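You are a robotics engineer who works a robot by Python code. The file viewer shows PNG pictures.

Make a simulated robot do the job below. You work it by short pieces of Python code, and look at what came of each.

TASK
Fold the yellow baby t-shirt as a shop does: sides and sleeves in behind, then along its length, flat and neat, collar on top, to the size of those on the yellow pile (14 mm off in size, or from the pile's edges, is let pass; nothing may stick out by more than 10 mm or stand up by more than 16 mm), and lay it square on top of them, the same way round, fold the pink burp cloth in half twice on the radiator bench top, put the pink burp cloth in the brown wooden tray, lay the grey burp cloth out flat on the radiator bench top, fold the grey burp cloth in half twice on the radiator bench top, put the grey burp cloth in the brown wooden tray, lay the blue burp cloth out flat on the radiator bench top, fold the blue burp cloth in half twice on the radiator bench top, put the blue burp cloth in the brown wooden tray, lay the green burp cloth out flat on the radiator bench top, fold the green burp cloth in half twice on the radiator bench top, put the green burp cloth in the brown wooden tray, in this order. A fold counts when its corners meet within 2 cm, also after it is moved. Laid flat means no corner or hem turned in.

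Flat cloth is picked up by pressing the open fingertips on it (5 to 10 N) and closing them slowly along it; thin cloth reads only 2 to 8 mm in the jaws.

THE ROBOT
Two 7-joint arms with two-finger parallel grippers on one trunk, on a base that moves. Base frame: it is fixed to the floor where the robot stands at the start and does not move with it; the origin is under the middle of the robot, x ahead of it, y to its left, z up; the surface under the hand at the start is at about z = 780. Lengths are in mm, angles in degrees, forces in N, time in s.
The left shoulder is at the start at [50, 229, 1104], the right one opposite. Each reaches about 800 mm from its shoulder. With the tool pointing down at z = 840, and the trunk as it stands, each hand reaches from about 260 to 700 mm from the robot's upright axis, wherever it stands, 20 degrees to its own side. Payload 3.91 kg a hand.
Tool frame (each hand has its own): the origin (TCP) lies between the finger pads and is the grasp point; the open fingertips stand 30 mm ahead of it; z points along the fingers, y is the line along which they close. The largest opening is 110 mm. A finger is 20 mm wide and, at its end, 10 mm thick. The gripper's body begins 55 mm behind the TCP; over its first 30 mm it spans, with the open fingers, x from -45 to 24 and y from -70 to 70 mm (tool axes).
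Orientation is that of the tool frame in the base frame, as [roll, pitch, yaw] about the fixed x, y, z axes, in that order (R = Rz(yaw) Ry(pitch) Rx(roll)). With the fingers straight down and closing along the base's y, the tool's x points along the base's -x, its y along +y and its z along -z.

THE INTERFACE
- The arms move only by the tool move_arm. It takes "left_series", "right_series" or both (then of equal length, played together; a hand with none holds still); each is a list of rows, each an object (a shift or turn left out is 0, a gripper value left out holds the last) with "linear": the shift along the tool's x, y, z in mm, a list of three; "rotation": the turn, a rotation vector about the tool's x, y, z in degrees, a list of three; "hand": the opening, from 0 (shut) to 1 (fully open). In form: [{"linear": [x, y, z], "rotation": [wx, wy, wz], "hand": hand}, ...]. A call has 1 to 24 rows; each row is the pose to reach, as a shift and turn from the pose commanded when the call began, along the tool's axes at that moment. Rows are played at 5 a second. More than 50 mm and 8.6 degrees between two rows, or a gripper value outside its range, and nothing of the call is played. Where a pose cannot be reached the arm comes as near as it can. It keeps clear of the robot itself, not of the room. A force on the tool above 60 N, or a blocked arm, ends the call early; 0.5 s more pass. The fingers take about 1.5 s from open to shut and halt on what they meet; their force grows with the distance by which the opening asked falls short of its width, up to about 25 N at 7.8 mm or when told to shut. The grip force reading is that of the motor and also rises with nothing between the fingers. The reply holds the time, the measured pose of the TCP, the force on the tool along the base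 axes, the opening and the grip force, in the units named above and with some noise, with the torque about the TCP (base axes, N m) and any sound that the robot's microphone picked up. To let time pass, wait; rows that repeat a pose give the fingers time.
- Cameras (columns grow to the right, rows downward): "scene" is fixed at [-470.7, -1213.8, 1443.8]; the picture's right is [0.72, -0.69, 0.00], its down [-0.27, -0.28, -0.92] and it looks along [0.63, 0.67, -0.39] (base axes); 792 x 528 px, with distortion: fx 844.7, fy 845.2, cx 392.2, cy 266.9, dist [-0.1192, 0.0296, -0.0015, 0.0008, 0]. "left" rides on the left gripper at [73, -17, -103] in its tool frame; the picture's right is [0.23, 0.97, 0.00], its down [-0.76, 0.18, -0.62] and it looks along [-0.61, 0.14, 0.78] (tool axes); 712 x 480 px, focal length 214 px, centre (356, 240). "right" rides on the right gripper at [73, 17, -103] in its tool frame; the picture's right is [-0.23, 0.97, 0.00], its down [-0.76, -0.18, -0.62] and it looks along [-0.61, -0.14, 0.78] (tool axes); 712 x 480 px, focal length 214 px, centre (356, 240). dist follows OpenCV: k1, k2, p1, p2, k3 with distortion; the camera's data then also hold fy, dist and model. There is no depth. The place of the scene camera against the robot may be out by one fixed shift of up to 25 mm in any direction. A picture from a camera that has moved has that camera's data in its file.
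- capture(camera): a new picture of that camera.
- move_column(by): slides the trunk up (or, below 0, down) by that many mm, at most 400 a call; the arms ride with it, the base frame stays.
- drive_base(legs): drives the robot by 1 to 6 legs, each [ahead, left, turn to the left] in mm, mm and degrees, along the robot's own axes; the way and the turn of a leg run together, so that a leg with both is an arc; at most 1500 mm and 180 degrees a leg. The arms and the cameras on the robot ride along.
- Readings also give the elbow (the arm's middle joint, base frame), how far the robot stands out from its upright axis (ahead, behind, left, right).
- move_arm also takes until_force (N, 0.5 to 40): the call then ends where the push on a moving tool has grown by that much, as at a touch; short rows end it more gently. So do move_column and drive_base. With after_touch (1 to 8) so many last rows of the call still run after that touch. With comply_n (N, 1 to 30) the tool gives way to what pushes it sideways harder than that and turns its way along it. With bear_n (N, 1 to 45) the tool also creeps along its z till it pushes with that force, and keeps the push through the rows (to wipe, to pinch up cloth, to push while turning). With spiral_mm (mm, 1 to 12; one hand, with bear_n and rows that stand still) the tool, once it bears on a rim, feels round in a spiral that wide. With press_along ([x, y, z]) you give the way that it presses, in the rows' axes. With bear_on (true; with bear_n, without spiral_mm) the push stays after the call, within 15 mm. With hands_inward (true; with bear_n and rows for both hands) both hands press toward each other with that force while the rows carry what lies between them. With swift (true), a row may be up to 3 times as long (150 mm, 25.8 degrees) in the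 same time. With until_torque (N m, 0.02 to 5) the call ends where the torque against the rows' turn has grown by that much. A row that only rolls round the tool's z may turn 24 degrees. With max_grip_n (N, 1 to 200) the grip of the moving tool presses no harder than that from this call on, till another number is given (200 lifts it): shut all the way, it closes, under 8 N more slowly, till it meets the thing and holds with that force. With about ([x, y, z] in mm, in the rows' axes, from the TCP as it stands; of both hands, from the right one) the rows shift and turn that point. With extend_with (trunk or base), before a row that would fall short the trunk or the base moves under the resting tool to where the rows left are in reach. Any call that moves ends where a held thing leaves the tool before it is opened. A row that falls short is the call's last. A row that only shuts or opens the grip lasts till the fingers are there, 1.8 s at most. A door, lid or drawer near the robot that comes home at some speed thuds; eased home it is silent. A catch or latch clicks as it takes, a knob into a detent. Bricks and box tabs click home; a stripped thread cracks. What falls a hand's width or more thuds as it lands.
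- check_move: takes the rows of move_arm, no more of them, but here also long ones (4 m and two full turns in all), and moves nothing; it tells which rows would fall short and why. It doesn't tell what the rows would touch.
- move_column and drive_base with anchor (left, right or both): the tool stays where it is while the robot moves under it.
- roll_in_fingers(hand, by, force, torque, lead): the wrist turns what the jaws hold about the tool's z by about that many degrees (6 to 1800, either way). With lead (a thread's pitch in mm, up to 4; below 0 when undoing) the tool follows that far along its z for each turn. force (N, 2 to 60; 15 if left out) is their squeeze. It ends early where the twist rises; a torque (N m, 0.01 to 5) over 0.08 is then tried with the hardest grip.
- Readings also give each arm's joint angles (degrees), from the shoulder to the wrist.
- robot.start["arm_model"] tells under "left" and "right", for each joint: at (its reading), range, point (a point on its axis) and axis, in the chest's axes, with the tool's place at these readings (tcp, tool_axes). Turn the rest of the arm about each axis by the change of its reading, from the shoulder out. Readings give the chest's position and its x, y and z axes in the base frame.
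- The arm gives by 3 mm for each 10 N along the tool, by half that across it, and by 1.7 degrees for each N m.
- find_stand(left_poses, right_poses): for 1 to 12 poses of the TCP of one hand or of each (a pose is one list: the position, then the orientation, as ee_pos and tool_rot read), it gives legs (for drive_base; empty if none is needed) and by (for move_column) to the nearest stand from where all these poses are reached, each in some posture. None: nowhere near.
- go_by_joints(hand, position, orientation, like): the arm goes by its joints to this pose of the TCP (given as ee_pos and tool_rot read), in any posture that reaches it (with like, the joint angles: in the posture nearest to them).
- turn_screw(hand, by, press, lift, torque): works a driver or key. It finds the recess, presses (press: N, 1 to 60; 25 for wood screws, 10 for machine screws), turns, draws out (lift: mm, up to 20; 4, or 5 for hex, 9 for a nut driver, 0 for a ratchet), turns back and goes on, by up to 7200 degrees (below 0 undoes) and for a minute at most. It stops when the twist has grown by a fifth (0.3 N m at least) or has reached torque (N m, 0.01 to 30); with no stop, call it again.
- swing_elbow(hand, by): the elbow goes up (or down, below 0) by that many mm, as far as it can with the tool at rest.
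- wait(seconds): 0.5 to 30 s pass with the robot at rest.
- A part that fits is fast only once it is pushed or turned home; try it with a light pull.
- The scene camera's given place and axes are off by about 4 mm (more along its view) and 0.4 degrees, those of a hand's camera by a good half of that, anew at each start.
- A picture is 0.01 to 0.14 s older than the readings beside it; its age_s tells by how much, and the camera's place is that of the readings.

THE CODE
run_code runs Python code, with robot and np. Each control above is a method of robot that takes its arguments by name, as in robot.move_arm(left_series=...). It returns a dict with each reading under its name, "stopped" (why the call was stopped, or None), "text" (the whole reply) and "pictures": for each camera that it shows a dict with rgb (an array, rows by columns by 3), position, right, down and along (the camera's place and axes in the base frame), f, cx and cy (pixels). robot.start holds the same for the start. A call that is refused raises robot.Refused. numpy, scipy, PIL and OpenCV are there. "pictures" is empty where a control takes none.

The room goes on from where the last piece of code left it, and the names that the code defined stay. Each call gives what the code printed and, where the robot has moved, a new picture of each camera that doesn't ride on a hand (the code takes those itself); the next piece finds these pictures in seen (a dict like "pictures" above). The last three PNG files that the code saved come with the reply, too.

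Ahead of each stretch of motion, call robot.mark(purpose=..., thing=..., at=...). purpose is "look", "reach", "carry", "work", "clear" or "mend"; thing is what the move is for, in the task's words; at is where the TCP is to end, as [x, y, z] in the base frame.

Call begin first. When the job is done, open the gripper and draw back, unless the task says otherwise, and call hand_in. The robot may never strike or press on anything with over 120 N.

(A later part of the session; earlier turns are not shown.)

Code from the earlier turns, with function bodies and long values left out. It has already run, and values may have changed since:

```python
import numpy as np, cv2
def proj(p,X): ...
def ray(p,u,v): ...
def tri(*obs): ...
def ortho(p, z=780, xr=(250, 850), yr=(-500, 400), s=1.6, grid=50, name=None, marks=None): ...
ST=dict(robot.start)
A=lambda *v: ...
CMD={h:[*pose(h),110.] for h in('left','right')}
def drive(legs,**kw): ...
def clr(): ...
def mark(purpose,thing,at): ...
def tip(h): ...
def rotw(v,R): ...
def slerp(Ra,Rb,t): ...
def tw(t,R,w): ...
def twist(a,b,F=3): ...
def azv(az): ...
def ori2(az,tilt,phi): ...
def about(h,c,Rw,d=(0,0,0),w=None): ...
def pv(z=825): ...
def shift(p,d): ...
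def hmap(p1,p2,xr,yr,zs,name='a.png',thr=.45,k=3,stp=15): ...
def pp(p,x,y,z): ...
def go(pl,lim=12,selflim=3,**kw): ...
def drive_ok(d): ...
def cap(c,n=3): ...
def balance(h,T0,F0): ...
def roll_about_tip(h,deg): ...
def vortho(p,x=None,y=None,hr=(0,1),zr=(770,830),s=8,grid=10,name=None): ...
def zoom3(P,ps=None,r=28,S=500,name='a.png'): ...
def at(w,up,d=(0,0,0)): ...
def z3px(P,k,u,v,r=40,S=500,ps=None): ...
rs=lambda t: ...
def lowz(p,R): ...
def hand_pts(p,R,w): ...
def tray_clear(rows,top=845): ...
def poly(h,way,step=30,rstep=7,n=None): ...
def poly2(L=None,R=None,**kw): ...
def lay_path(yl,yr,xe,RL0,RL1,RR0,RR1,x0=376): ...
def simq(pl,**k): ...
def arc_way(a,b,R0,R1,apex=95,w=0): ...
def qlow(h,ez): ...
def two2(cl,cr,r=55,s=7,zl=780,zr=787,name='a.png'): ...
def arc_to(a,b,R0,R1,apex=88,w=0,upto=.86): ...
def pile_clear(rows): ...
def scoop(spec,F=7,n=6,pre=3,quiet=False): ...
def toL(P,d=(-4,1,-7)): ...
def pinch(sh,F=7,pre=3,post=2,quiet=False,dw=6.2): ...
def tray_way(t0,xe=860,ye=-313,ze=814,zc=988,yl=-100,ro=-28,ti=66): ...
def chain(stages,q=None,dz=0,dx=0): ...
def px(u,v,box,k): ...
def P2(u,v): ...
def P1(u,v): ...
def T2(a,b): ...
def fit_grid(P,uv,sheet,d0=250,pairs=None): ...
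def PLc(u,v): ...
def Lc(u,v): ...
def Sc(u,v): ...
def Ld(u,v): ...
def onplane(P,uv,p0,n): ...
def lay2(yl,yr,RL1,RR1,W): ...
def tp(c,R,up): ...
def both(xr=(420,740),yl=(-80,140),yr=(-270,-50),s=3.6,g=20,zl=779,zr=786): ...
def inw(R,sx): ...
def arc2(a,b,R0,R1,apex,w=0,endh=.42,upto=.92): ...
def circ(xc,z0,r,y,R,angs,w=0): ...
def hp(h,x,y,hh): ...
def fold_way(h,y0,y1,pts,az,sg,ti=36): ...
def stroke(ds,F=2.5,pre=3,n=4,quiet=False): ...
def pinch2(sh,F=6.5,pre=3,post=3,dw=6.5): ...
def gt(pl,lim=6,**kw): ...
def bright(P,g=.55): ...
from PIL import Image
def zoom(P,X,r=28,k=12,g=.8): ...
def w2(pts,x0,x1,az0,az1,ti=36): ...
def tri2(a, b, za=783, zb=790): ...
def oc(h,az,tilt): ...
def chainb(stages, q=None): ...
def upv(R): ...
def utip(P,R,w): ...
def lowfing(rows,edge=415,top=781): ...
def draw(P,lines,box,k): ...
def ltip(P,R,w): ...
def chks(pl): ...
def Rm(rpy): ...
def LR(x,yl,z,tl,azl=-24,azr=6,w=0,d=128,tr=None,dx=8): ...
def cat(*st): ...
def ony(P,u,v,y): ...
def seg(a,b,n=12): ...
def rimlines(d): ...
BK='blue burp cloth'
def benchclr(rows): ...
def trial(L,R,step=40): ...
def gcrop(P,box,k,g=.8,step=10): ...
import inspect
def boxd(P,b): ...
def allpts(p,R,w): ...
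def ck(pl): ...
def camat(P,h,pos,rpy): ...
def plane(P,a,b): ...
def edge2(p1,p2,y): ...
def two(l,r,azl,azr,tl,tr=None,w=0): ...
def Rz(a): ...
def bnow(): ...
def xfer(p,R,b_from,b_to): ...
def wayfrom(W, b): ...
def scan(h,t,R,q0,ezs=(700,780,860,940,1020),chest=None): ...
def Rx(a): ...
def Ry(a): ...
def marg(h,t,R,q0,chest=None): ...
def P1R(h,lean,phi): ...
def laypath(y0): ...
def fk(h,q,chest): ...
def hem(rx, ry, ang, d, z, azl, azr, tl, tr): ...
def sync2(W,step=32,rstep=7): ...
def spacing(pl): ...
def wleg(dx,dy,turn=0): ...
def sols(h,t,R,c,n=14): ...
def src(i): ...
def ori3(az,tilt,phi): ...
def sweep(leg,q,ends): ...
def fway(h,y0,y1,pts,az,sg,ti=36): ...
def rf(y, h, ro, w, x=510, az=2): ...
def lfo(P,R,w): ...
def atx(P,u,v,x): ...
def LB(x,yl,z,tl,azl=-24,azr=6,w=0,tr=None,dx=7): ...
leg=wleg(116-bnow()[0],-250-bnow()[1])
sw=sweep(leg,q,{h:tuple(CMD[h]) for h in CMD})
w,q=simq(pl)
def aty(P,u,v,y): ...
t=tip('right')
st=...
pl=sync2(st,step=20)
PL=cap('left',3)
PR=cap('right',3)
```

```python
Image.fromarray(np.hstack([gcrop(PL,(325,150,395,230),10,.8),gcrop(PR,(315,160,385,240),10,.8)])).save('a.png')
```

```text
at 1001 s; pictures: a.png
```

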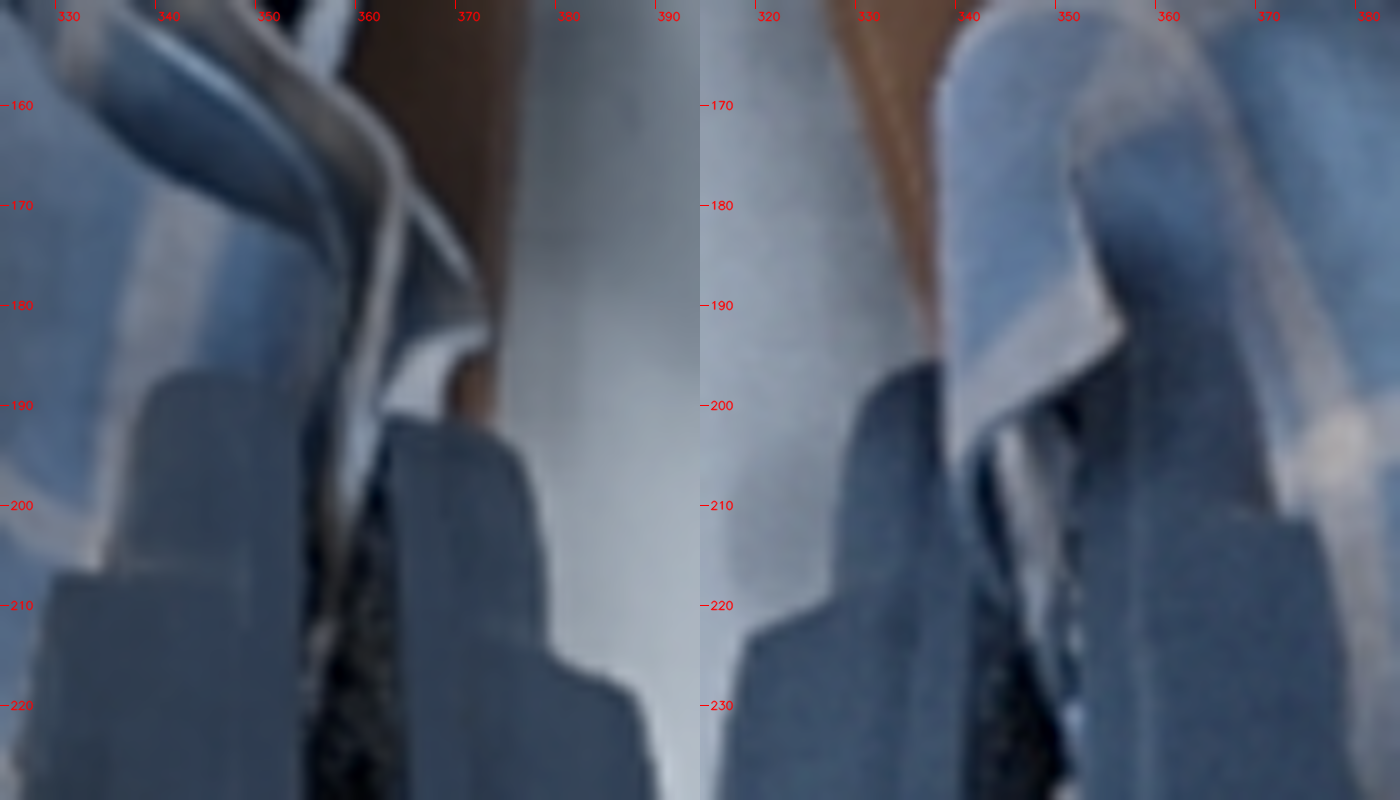

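```python
def LB(x,yl,z,tl,azl=-24,azr=6,w=0,tr=None,dx=7): return LR(x,yl,z,tl,azl,azr,w,117,tr,dx)
st=cat(LB(857,-186,850,44,-20,0),LB(847,-186,832,37,-20,0),LB(838,-186,821,32,-20,0))
pl=sync2(st,step=11,rstep=5);print(tray_clear([(p+A(4,-1,7),R,w) for p,R,w in pl['left']]))
gt(pl,selflim=20)
PL=cap('left',4);PR=cap('right',4)
Image.fromarray(np.hstack([gcrop(PL,(240,60,480,290),3.3,.7,20),gcrop(PR,(230,60,470,290),3.3,.7,20)])).save('a.png')
```

```text
(np.float64(14.4), 5, [808.0, -185.0, 855.0])
tray (np.float64(17.9), 5, [812.0, -293.0, 855.0])
{'left': (86, 'wrist', 'towel'), 'right': (33, 'fore', 'rstrut'), 'self': (28, 'body', 'body')}
  reply: ['stops so far: 1']
t 1002.8 stopped None base [112.4, -242.7, 0.1] chest [112.9, -243.8, 1023.0]
  left [822.8, -180.2, 847.2] [147.9, 0.1, 69.9] F [0.1, -0.7, 0.1] w 4.0 g 25.1 elb [462.1, -22.1, 940.1] q [72, 1, -41, 44, -143, 74, 97] err [-0.3  0.4  0.8]
  right [828.5, -302.0, 853.8] [-147.8, -0.2, -90.0] F [0.1, 0.1, 0.4] w 4.5 g 24.7 elb [472.1, -460.1, 1000.0] q [85, 1, -77, 38, 57, -68, -51] err [-0.6  1.   0.4]
[(86, 'wrist', 'towel'), (35, 'fore', 'rstrut')] (29, 'body', 'body')
at 1003 s; pictures: scene, a.png
```

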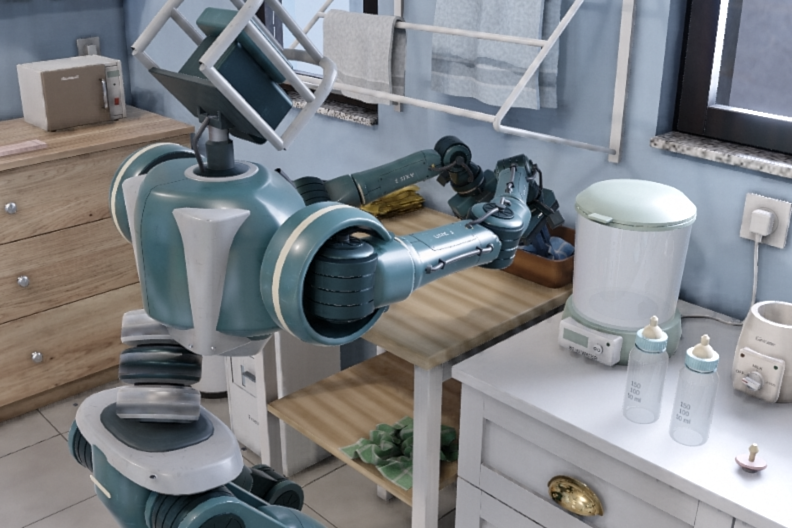

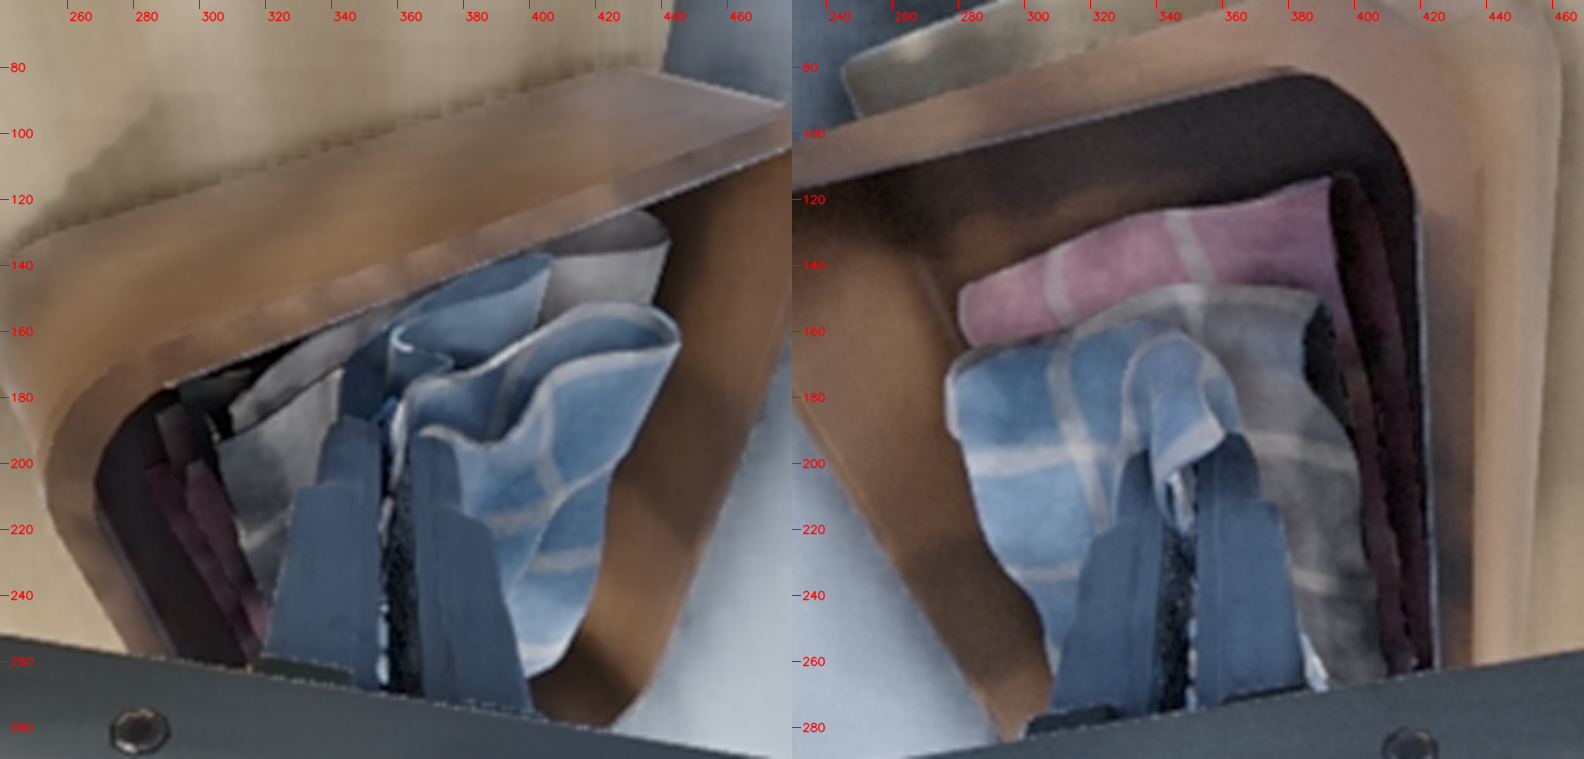

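```python
for nm,uv in dict(lowend=(406,138),lowend2=(403,155),buckle=(360,163),buckle2=(376,169),topend=(445,163),grey=(441,133)).items(): print(nm,[aty(PL,*uv,y).round().tolist() for y in(-160,-168,-176)])
print('R far',[aty(PR,278,178,y).round().tolist() for y in(-305,-320)])
Image.fromarray(gcrop(PL,(320,115,460,225),9,.7)).save('a.png');print(PL['position'])
```

```text
lowend [[891.0, -160.0, 809.0], [903.0, -168.0, 795.0], [915.0, -176.0, 782.0]]
lowend2 [[874.0, -160.0, 826.0], [884.0, -168.0, 815.0], [894.0, -176.0, 804.0]]
buckle [[846.0, -160.0, 817.0], [853.0, -168.0, 805.0], [860.0, -176.0, 793.0]]
buckle2 [[850.0, -160.0, 829.0], [858.0, -168.0, 818.0], [865.0, -176.0, 807.0]]
topend [[887.0, -160.0, 850.0], [899.0, -168.0, 841.0], [910.0, -176.0, 832.0]]
grey [[915.0, -160.0, 819.0], [930.0, -168.0, 806.0], [945.0, -176.0, 794.0]]
R far [[960.0, -305.0, 800.0], [916.0, -320.0, 828.0]]
[782.32075 -89.03425 926.754  ]
at 1003 s; pictures: a.png
```

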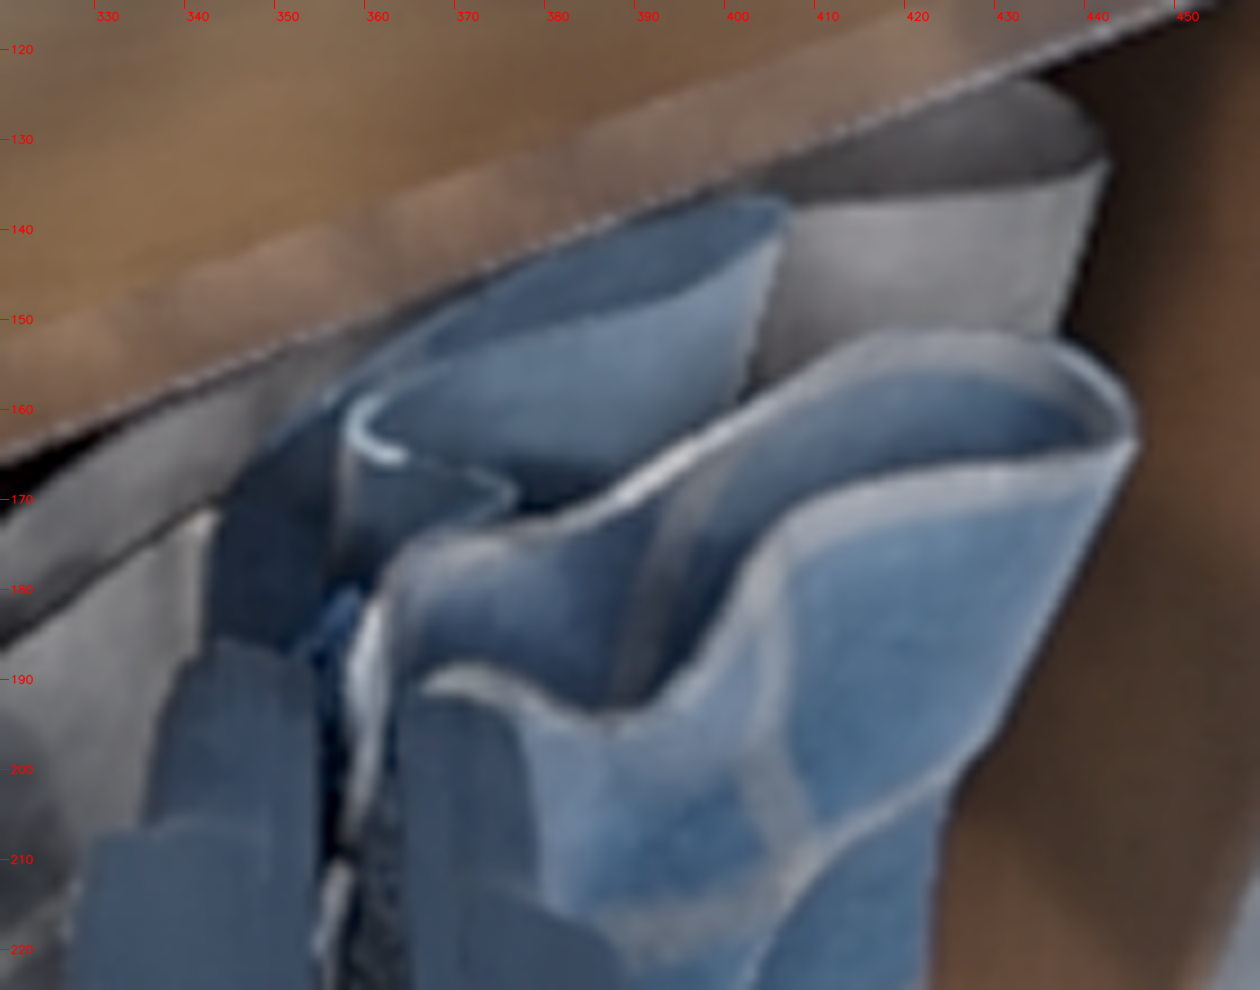

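```python
st=cat(LB(848,-186,850,44,-21,0),LB(866,-186,896,60,-22,-1),LB(884,-186,916,68,-23,-1),LB(899,-186,906,66,-22,-1),LB(898,-186,888,60,-21,-1),LB(885,-186,866,51,-20,-1))
pl=sync2(st,step=16,rstep=6);print(tray_clear([(p+A(4,-1,7),R,w) for p,R,w in pl['left']]))
mark('mend',BK,A(832,-186,821)-30*oc('left',-20,29)[:,2]);gt(pl,selflim=20)
PL=cap('left',4);PR=cap('right',4)
Image.fromarray(np.hstack([gcrop(PL,(240,60,480,290),3.3,.7,20),gcrop(PR,(230,60,470,290),3.3,.7,20)])).save('a.png')
```

```text
(np.float64(23.1), 0, [813.0, -185.0, 861.0])
tray (np.float64(26.4), 0, [818.0, -293.0, 861.0])
{'left': (72, 'body', 'towel'), 'right': (35, 'fore', 'rstrut'), 'self': (33, 'body', 'body')}
  reply: ['stops so far: 1']
t 1005.6 stopped None base [112.4, -242.7, 0.1] chest [112.9, -243.9, 1023.3]
  left [862.7, -177.4, 885.3] [128.9, -0.1, 69.9] F [0.1, -0.3, -0.1] w 4.0 g 25.1 elb [458.9, -7.0, 929.0] q [69, 4, -39, 49, -147, 57, 98] err [-0.4  0.6  0.4]
  right [867.8, -301.7, 891.9] [-129.1, -0.1, -91.1] F [0.0, -0.6, 0.4] w 4.5 g 25.3 elb [473.0, -469.1, 1001.7] q [86, 3, -81, 42, 44, -55, -40] err [-0.9  0.9  0. ]
[(91, 'wrist', 'towel'), (39, 'fore', 'rstrut')] (40, 'body', 'body')
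at 1006 s; pictures: scene, a.png
```

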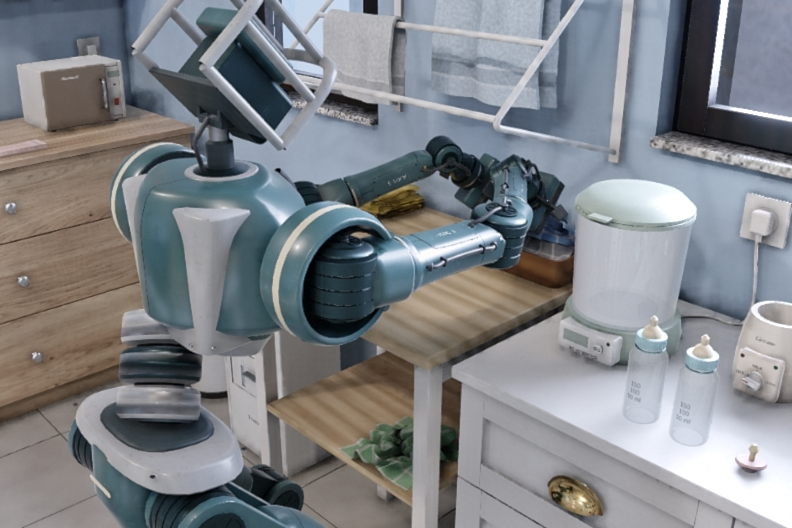

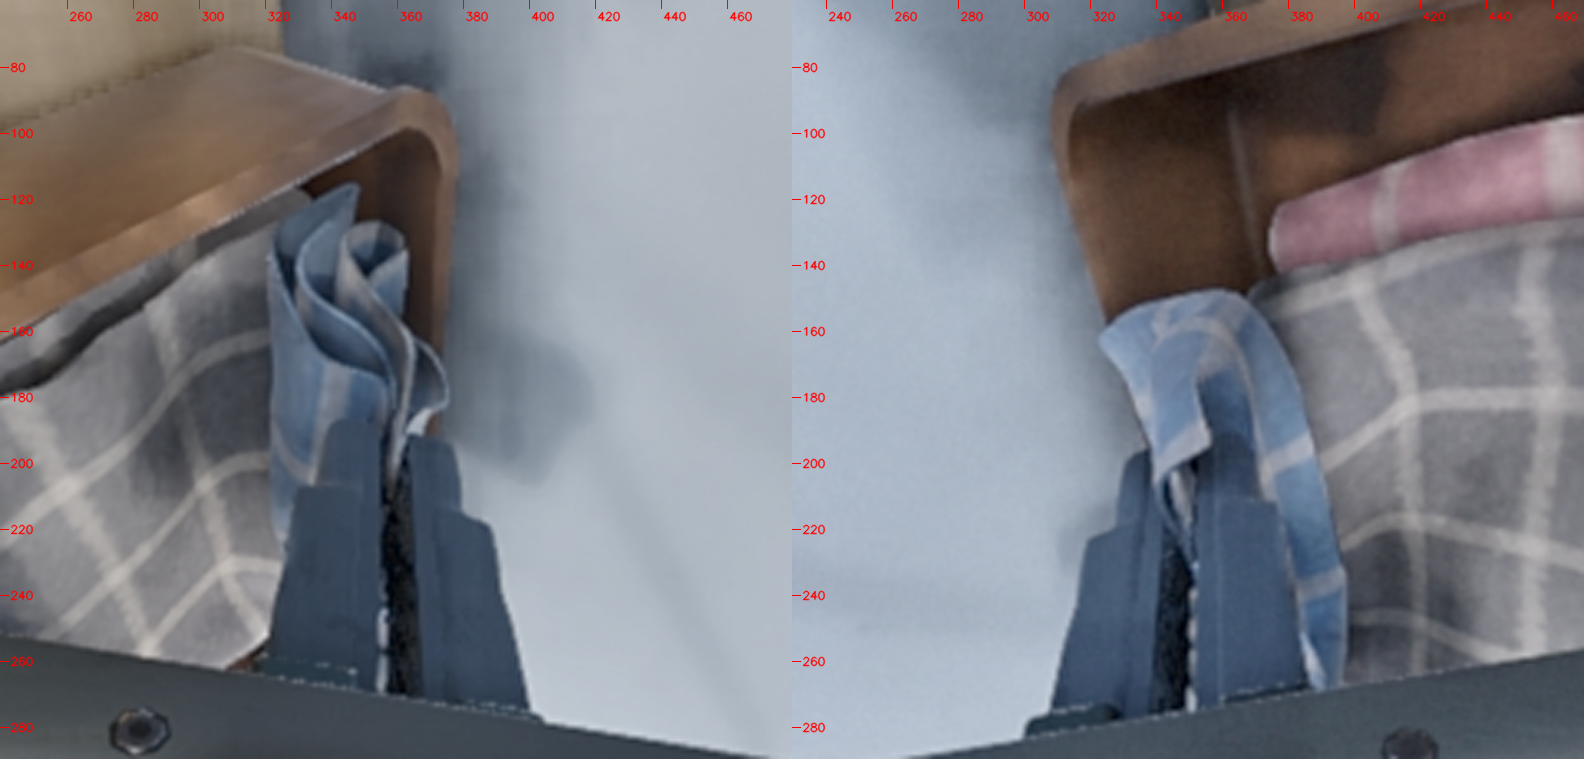

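```python
st=cat(LB(866,-186,846,43,-20,0),LB(848,-186,831,36,-20,0),LB(836,-186,820,30,-20,0))
pl=sync2(st,step=12,rstep=5);print(tray_clear([(p+A(4,-1,7),R,w) for p,R,w in pl['left']]))
mark('carry',BK,pl['left'][-1][0]);gt(pl,selflim=15)
PL=cap('left',4);PR=cap('right',4)
Image.fromarray(np.hstack([gcrop(PL,(260,80,500,290),3.3,.7,20),gcrop(PR,(210,80,450,290),3.3,.7,20)])).save('a.png')
```

```text
(np.float64(13.6), 5, [809.0, -186.0, 851.0])
tray (np.float64(17.1), 5, [811.0, -293.0, 855.0])
{'left': (81, 'wrist', 'towel'), 'right': (30, 'fore', 'rstrut'), 'self': (27, 'body', 'body')}
  reply: ['stops so far: 1']
t 1007.3 stopped None base [112.4, -242.7, 0.1] chest [112.9, -243.9, 1023.3]
  left [821.4, -180.8, 846.8] [149.8, 0.0, 69.8] F [0.0, -0.4, 0.0] w 4.0 g 25.0 elb [464.1, -26.1, 947.0] q [73, 0, -42, 42, -142, 75, 97] err [-0.5  0.1  0.8]
  right [827.9, -302.3, 853.5] [-150.3, 0.0, -90.0] F [0.2, 0.0, -0.1] w 4.5 g 24.9 elb [471.7, -448.9, 1003.0] q [85, -1, -75, 33, 58, -69, -54] err [-0.1  0.7  0.5]
[(81, 'wrist', 'towel'), (30, 'fore', 'rstrut')] (28, 'body', 'body')
at 1007 s; pictures: scene, a.png
```

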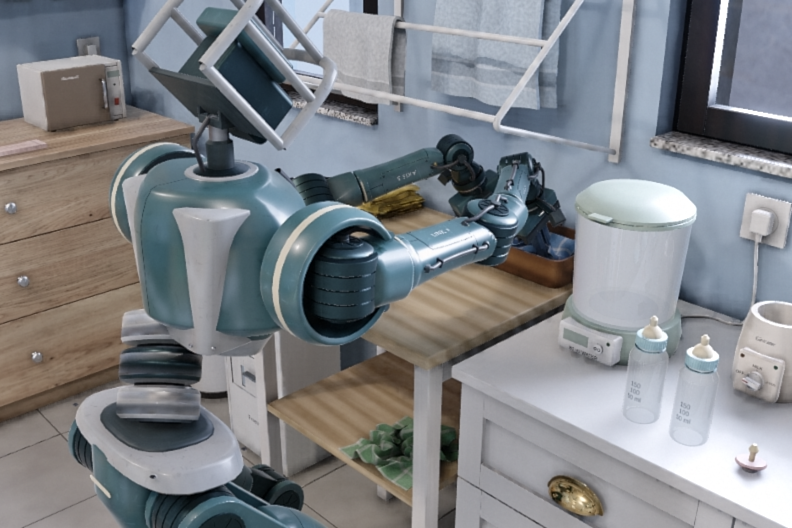

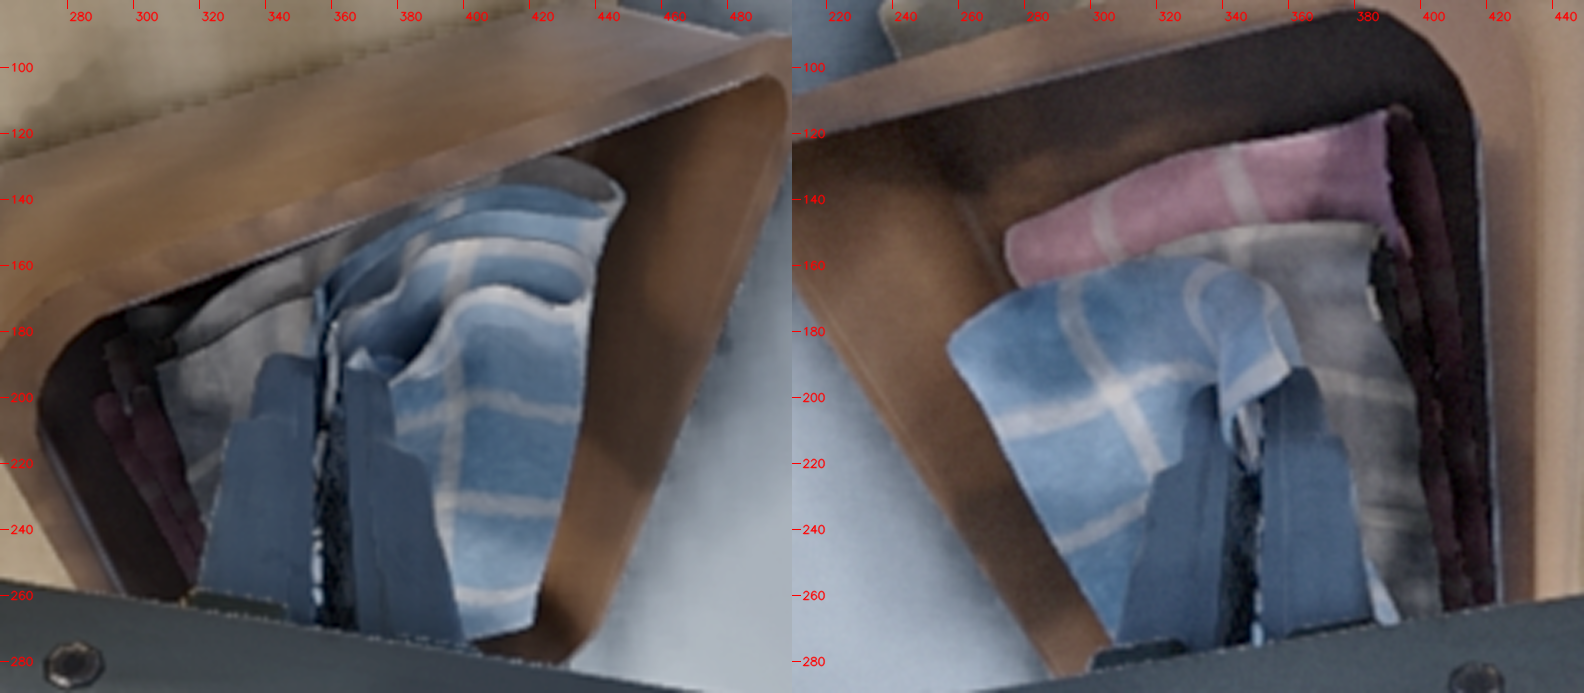

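```python
pl={};sv={h:list(CMD[h]) for h in CMD}
for h in CMD:
    p,R,w=CMD[h];u_=upv(R);z_=R[:,2]
    pl[h]=[(p+3*u_,R,13),(p+5*u_-2*z_,R,17),(p+5*u_-8*z_,R,17),(p+6*u_-17*z_,R,17)];CMD[h]=list(pl[h][-1])
p2=sync2(cat(LB(830,-185,850,38,-21,-1,w=17,dx=8),LB(834,-178,874,49,-23,-3,w=24),LB(834,-168,898,59,-26,-3,w=40)),step=14)
for h in pl: CMD[h]=sv[h];pl[h]+=p2[h]
print(tray_clear([(p+A(4,-1,7),R,w) for p,R,w in pl['left']]))
mark('clear',BK,pl['left'][-1][0]);gt(pl,selflim=15,lim=5)
PL=cap('left',8);PR=cap('right',8)
Image.fromarray(np.hstack([bright(PL,.7)['rgb'],bright(PR,.7)['rgb']])).save('h.png')
Image.fromarray(np.hstack([zoom(PL,(830,-180,812),58,6,.65),zoom(PR,(860,-300,820),116,3,.65)])).save('z.png')
```

```text
(np.float64(10.2), 0, [806.0, -185.0, 849.0])
tray (np.float64(13.6), 0, [808.0, -293.0, 853.0])
{'left': (70, 'wrist', 'towel'), 'right': (17, 'fore', 'rstrut'), 'self': (26, 'body', 'body')}
  reply: ['stops so far: 1']
t 1009.6 stopped None base [112.4, -242.7, 0.1] chest [113.0, -243.8, 1022.7]
  left [810.7, -156.7, 913.8] [120.8, -0.1, 64.0] F [0.0, -0.2, -0.3] w 40.5 g 0.1 elb [430.8, 54.8, 882.1] q [59, 15, -37, 76, -143, 59, 98] err [-0.2  0.   0.3]
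  right [814.6, -283.2, 920.5] [-121.1, 0.1, -93.2] F [-0.1, -0.9, 0.5] w 40.2 g 0.1 elb [470.0, -514.1, 1007.1] q [87, 11, -85, 68, 32, -66, -19] err [-0.7  0.5  0. ]
[(88, 'wrist', 'towel2'), (51, 'fore', 'rstrut')] (50, 'body', 'body')
at 1010 s; pictures: scene, h.png, z.png
```

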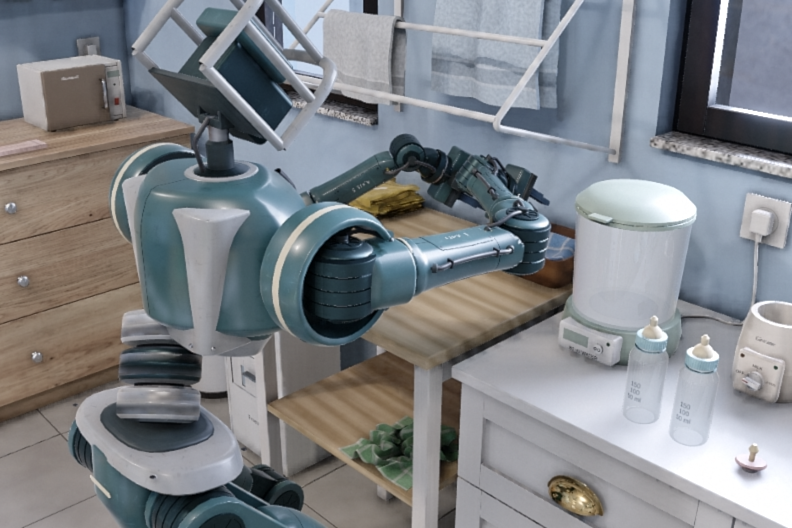

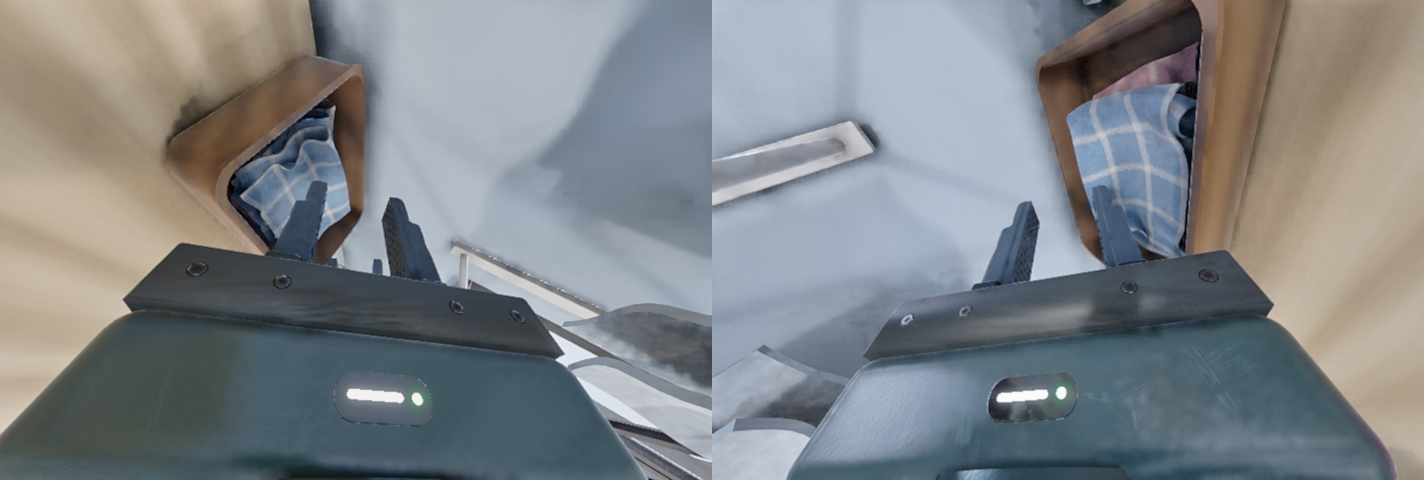

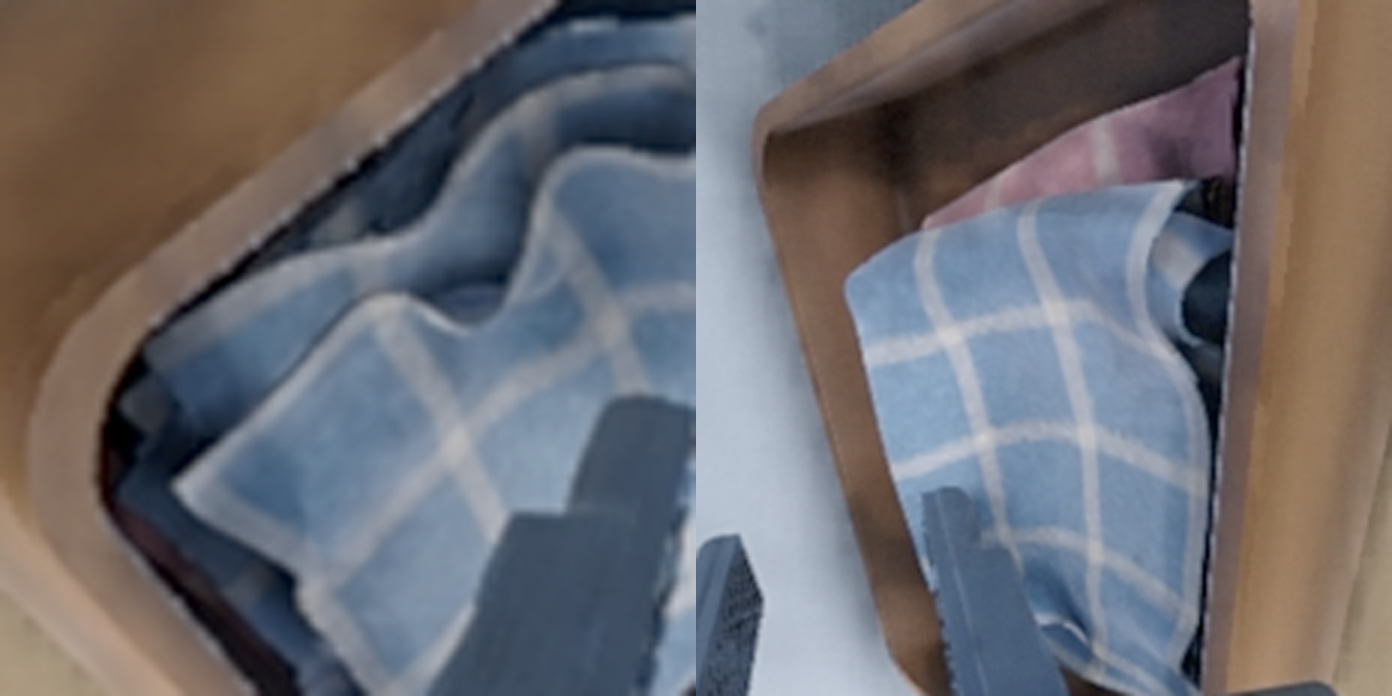

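```python
PLa=PL
a=ortho(bright(PL,.55),812,(785,885),(-225,-135),8,10)
u,v=proj(PL,A(830,-180,812)).round().astype(int);print(u,v,PL['position'])
b=gcrop(PL,(u-50,v-25,u+10,v+55),10,.55)
Image.fromarray(np.hstack([a,b])).save('o.png')
```

```text
269 173 [754.0645  -49.52825 953.17125]
at 1010 s; pictures: o.png
```

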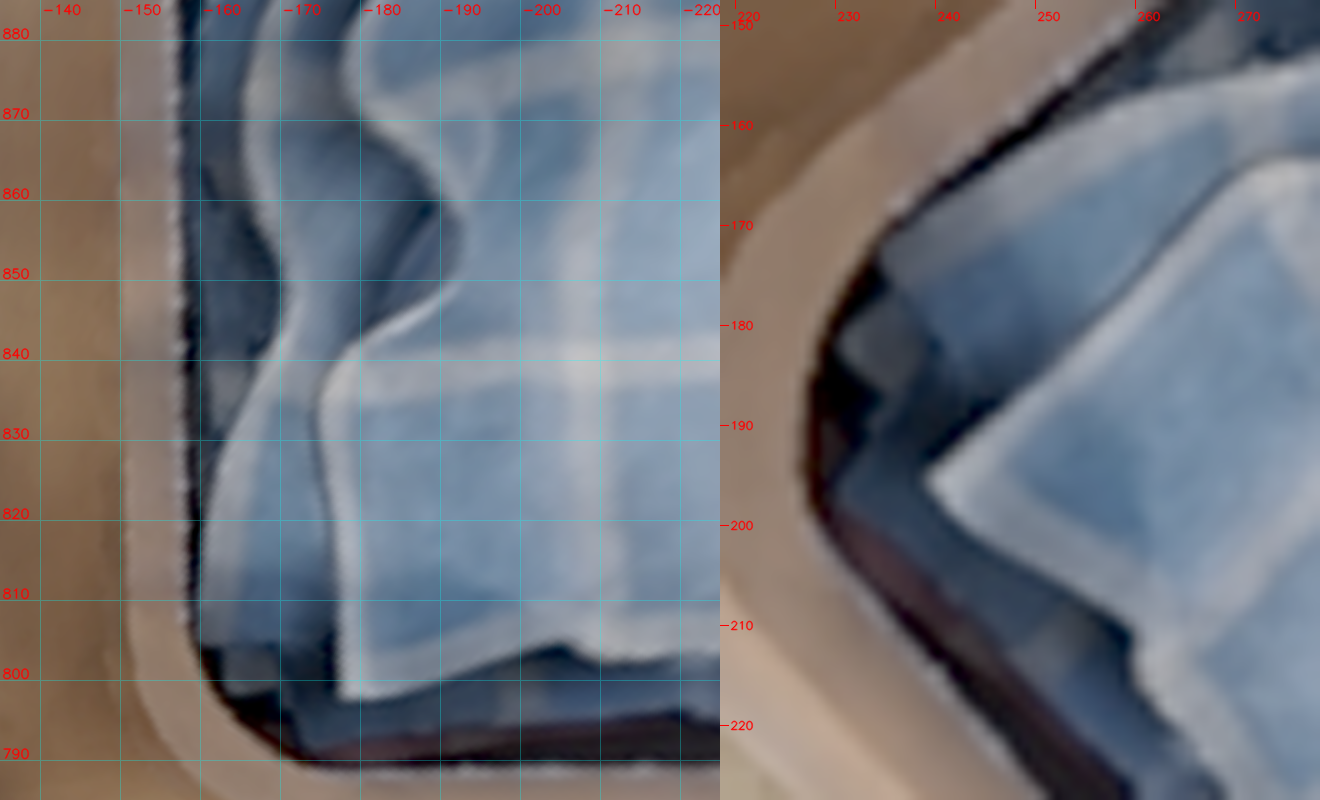

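```python
W=dict(L=[(A(848,-196,905),oc('left',-25,56),40),(A(862,-236,908),oc('left',-24,52),40)],R=[(A(760,-320,915),oc('right',6,60),40),(A(660,-340,915),oc('right',18,58),44)])
pl=sync2(W,step=25);print(tray_clear([(p+A(4,-1,7),R,w) for p,R,w in pl['left']]))
mark('look',BK,pl['left'][-1][0]);gt(pl,selflim=15)
PL=cap('left',10)
a=ortho(bright(PL,.55),812,(775,875),(-225,-135),8,10)
u,v=proj(PL,A(800,-170,812)).round().astype(int);print(u,v,PL['position'])
b=gcrop(PL,(u-30,v-35,u+45,v+45),10,.55)
Image.fromarray(np.hstack([a,b])).save('o.png')
ortho(bright(PL,.7),822,(770,990),(-390,-120),3.6,20,'a.png');
```

```text
(np.float64(40.6), 0, [832.0, -160.0, 882.0])
tray (np.float64(38.8), 0, [804.0, -306.0, 883.0])
{'left': (60, 'body', 'towel'), 'right': (26, 'cam', 'steril'), 'self': (58, 'body', 'body')}
  reply: ['stops so far: 1']
t 1011.8 stopped None base [112.4, -242.7, 0.1] chest [112.9, -244.0, 1026.0]
  left [839.7, -226.1, 927.2] [128.0, 0.0, 66.0] F [-0.3, 0.2, -0.1] w 40.5 g 0.1 elb [461.1, -20.1, 940.0] q [71, 2, -40, 54, -146, 62, 100] err [-0.7  0.3  0.7]
  right [635.3, -347.9, 931.3] [-122.1, -0.2, -72.0] F [-0.4, -0.9, 0.3] w 43.2 g 0.2 elb [391.0, -682.9, 1014.0] q [86, 46, -85, 123, 37, -66, -22] err [-0.5 -0.   0.4]
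[(59, 'body', 'towel'), (52, 'cam', 'steril')] (118, 'body', 'fing')
124 97 [ 784.65175 -123.25425  978.50375]
at 1012 s; pictures: scene, o.png, a.png
```

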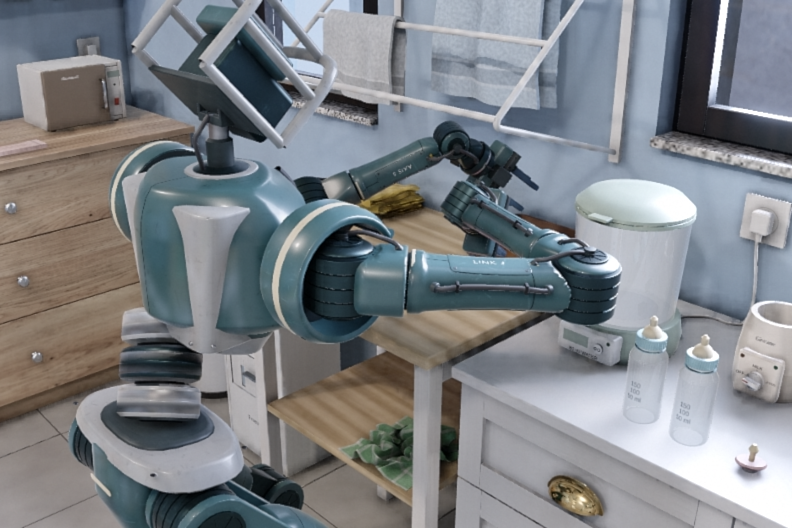

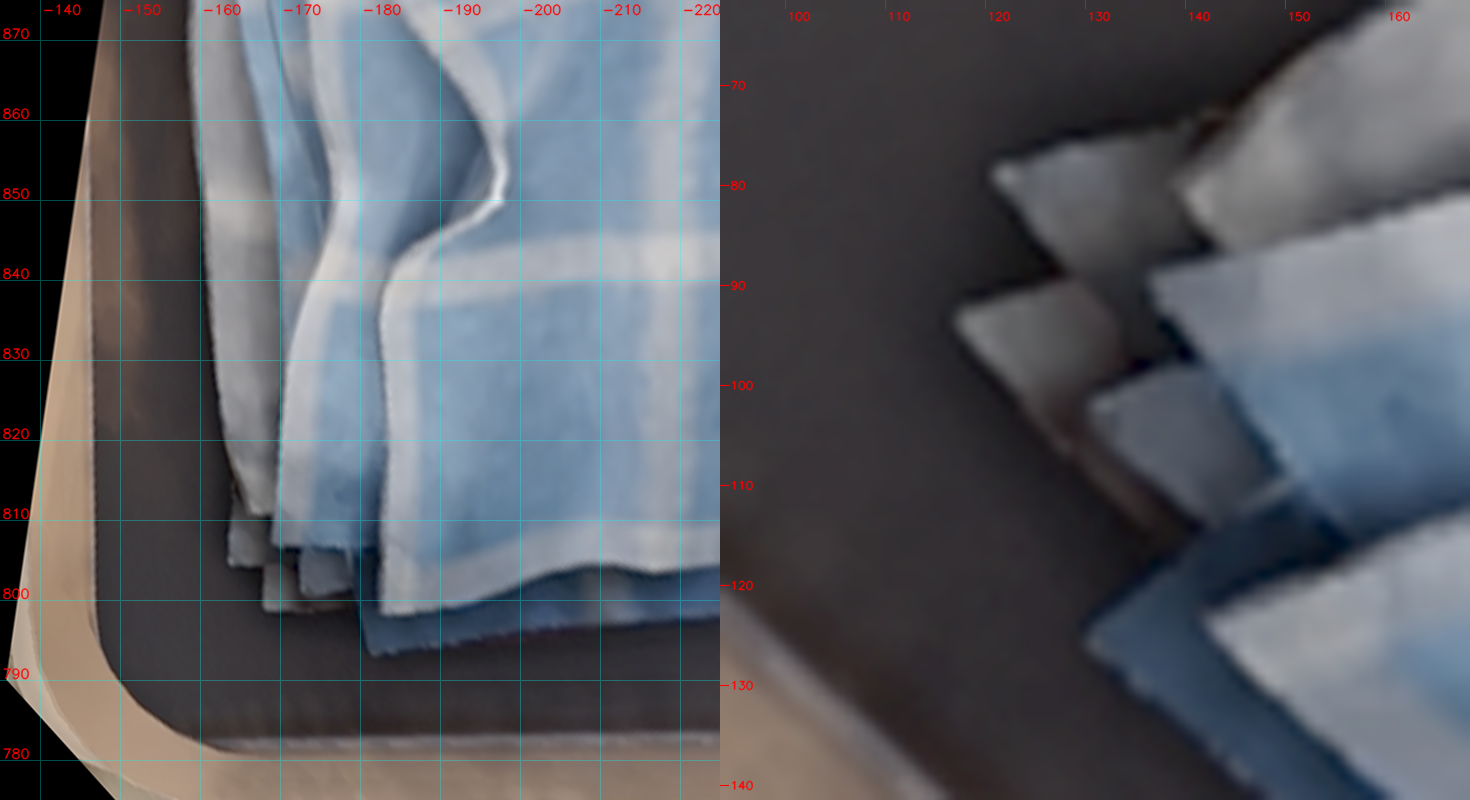

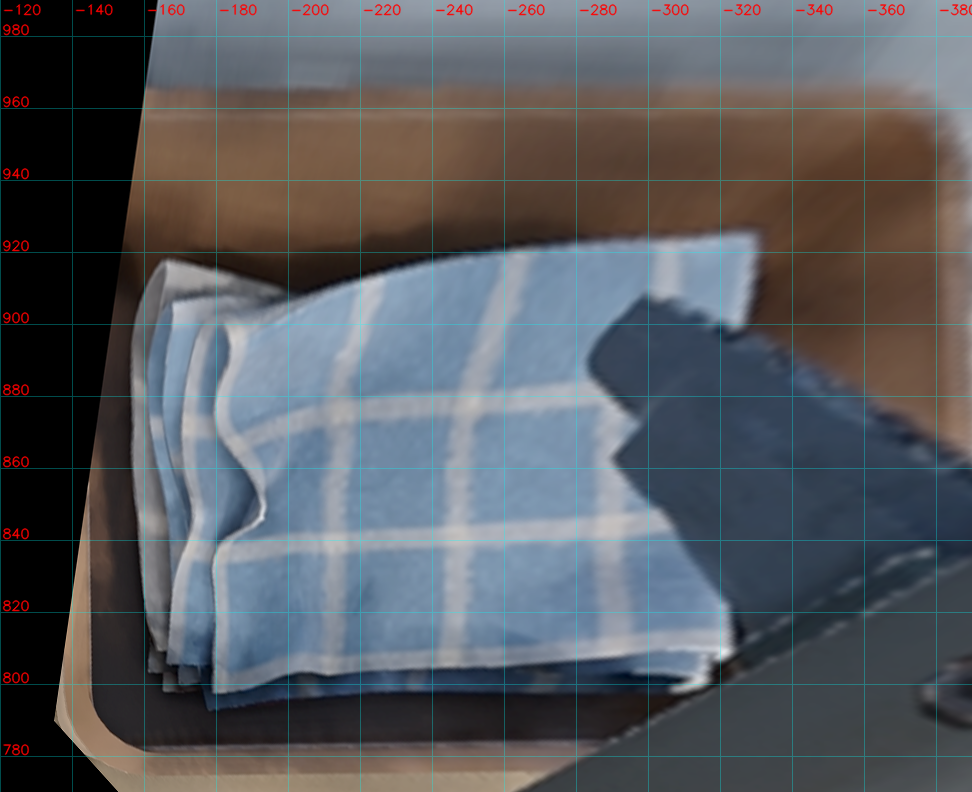

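```python
C={'L3':tri((PLa,233.7,173),(PL,136,89)),'L1':tri((PLa,230,181.5),(PL,130,102)),'L2':tri((PLa,229.3,197),(PL,130,125.5)),'L4':tri((PLa,238.7,195.3),(PL,142,123.5))}
print(C)
import itertools
for a,b in itertools.combinations(C,2): d=C[a][0]-C[b][0];print(a,b,round(np.linalg.norm(d),1),round(np.linalg.norm(d[:2]),1))
```

```text
{'L3': (array([ 809.8, -173.4,  794.7]), [0.5, 0.5]), 'L1': (array([ 803.1, -177.5,  794.6]), [0.7, 0.7]), 'L2': (array([ 794.4, -186.4,  797. ]), [0.5, 0.5]), 'L4': (array([ 799.5, -185.4,  803.5]), [0.6, 0.6])}
L3 L1 7.9 7.9
L3 L2 20.3 20.2
L3 L4 18.1 15.8
L1 L2 12.7 12.4
L1 L4 12.4 8.7
L2 L4 8.3 5.2
at 1012 s; pictures: none, as the robot has not moved
```

```python
def tri_o(a,b,z=812): return tri((PLa,*proj(PLa,A(a[0],a[1],z))),(PL,*proj(PL,A(b[0],b[1],z))))
print('L3 hem at stripe',tri_o((838,-168.5),(841,-173.5)),'L4 hem at stripe',tri_o((838,-175.5),(840,-183.5)),'L4 arch',tri_o((856,-193),(853,-198)))
def Rpt(az,tl,ro): return rotw(azv(az)*ro,oc('left',az,tl))
def lowpt(R,w):   # lowest fingertip corner, from the tip centre
    c=[R@A(x,y,0) for x in(-10,10) for y in(-w/2-10,w/2+10)];return min(c,key=lambda v:v[2])
for ro in(-9,9):
    R=Rpt(-28,27,ro);print(ro,lowpt(R,20).round(1))
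R3=Rpt(-28,27,9) if lowpt(Rpt(-28,27,9),20)[1]<lowpt(Rpt(-28,27,-9),20)[1] else Rpt(-28,27,-9)
at3=lambda x,y,z:(A(x,y,z)-lowpt(R3,20),R3,20)
way=[(A(848,-200,880),slerp(CMD['left'][1],R3,.55),28),at3(828,-179,835),at3(827,-179,812)]
pl={'left':poly('left',way+[at3(827,-179,799),at3(816,-185,798)],step=14)}
print(simq(pl)[0],ck(pl),tray_clear([(p+A(10,-2,7),R,w) for p,R,w in pl['left']]),tray_clear([(p+A(4,-1,7),R,w) for p,R,w in pl['left']]))
```

```text
L3 hem at stripe (array([ 844. , -176.5,  802.4]), [0.3, 0.3]) L4 hem at stripe (array([ 845.4, -188.2,  798.1]), [0.9, 0.9]) L4 arch (array([ 857.6, -199.5,  806.5]), [2.5, 2.5])
-9 [-11.8  15.8 -10.5]
9 [-19.7   0.9 -10.5]
{'left': (52, 'wrist', 'towel', 5), 'lefterr': 0, 'self': (123, 'body', 'fing', 0)} every row is in reach (np.float64(2.9), 9, [799.0, -180.0, 847.0]) (np.float64(0.0), 9, [796.0, -180.0, 843.0])
at 1012 s; pictures: scene
```

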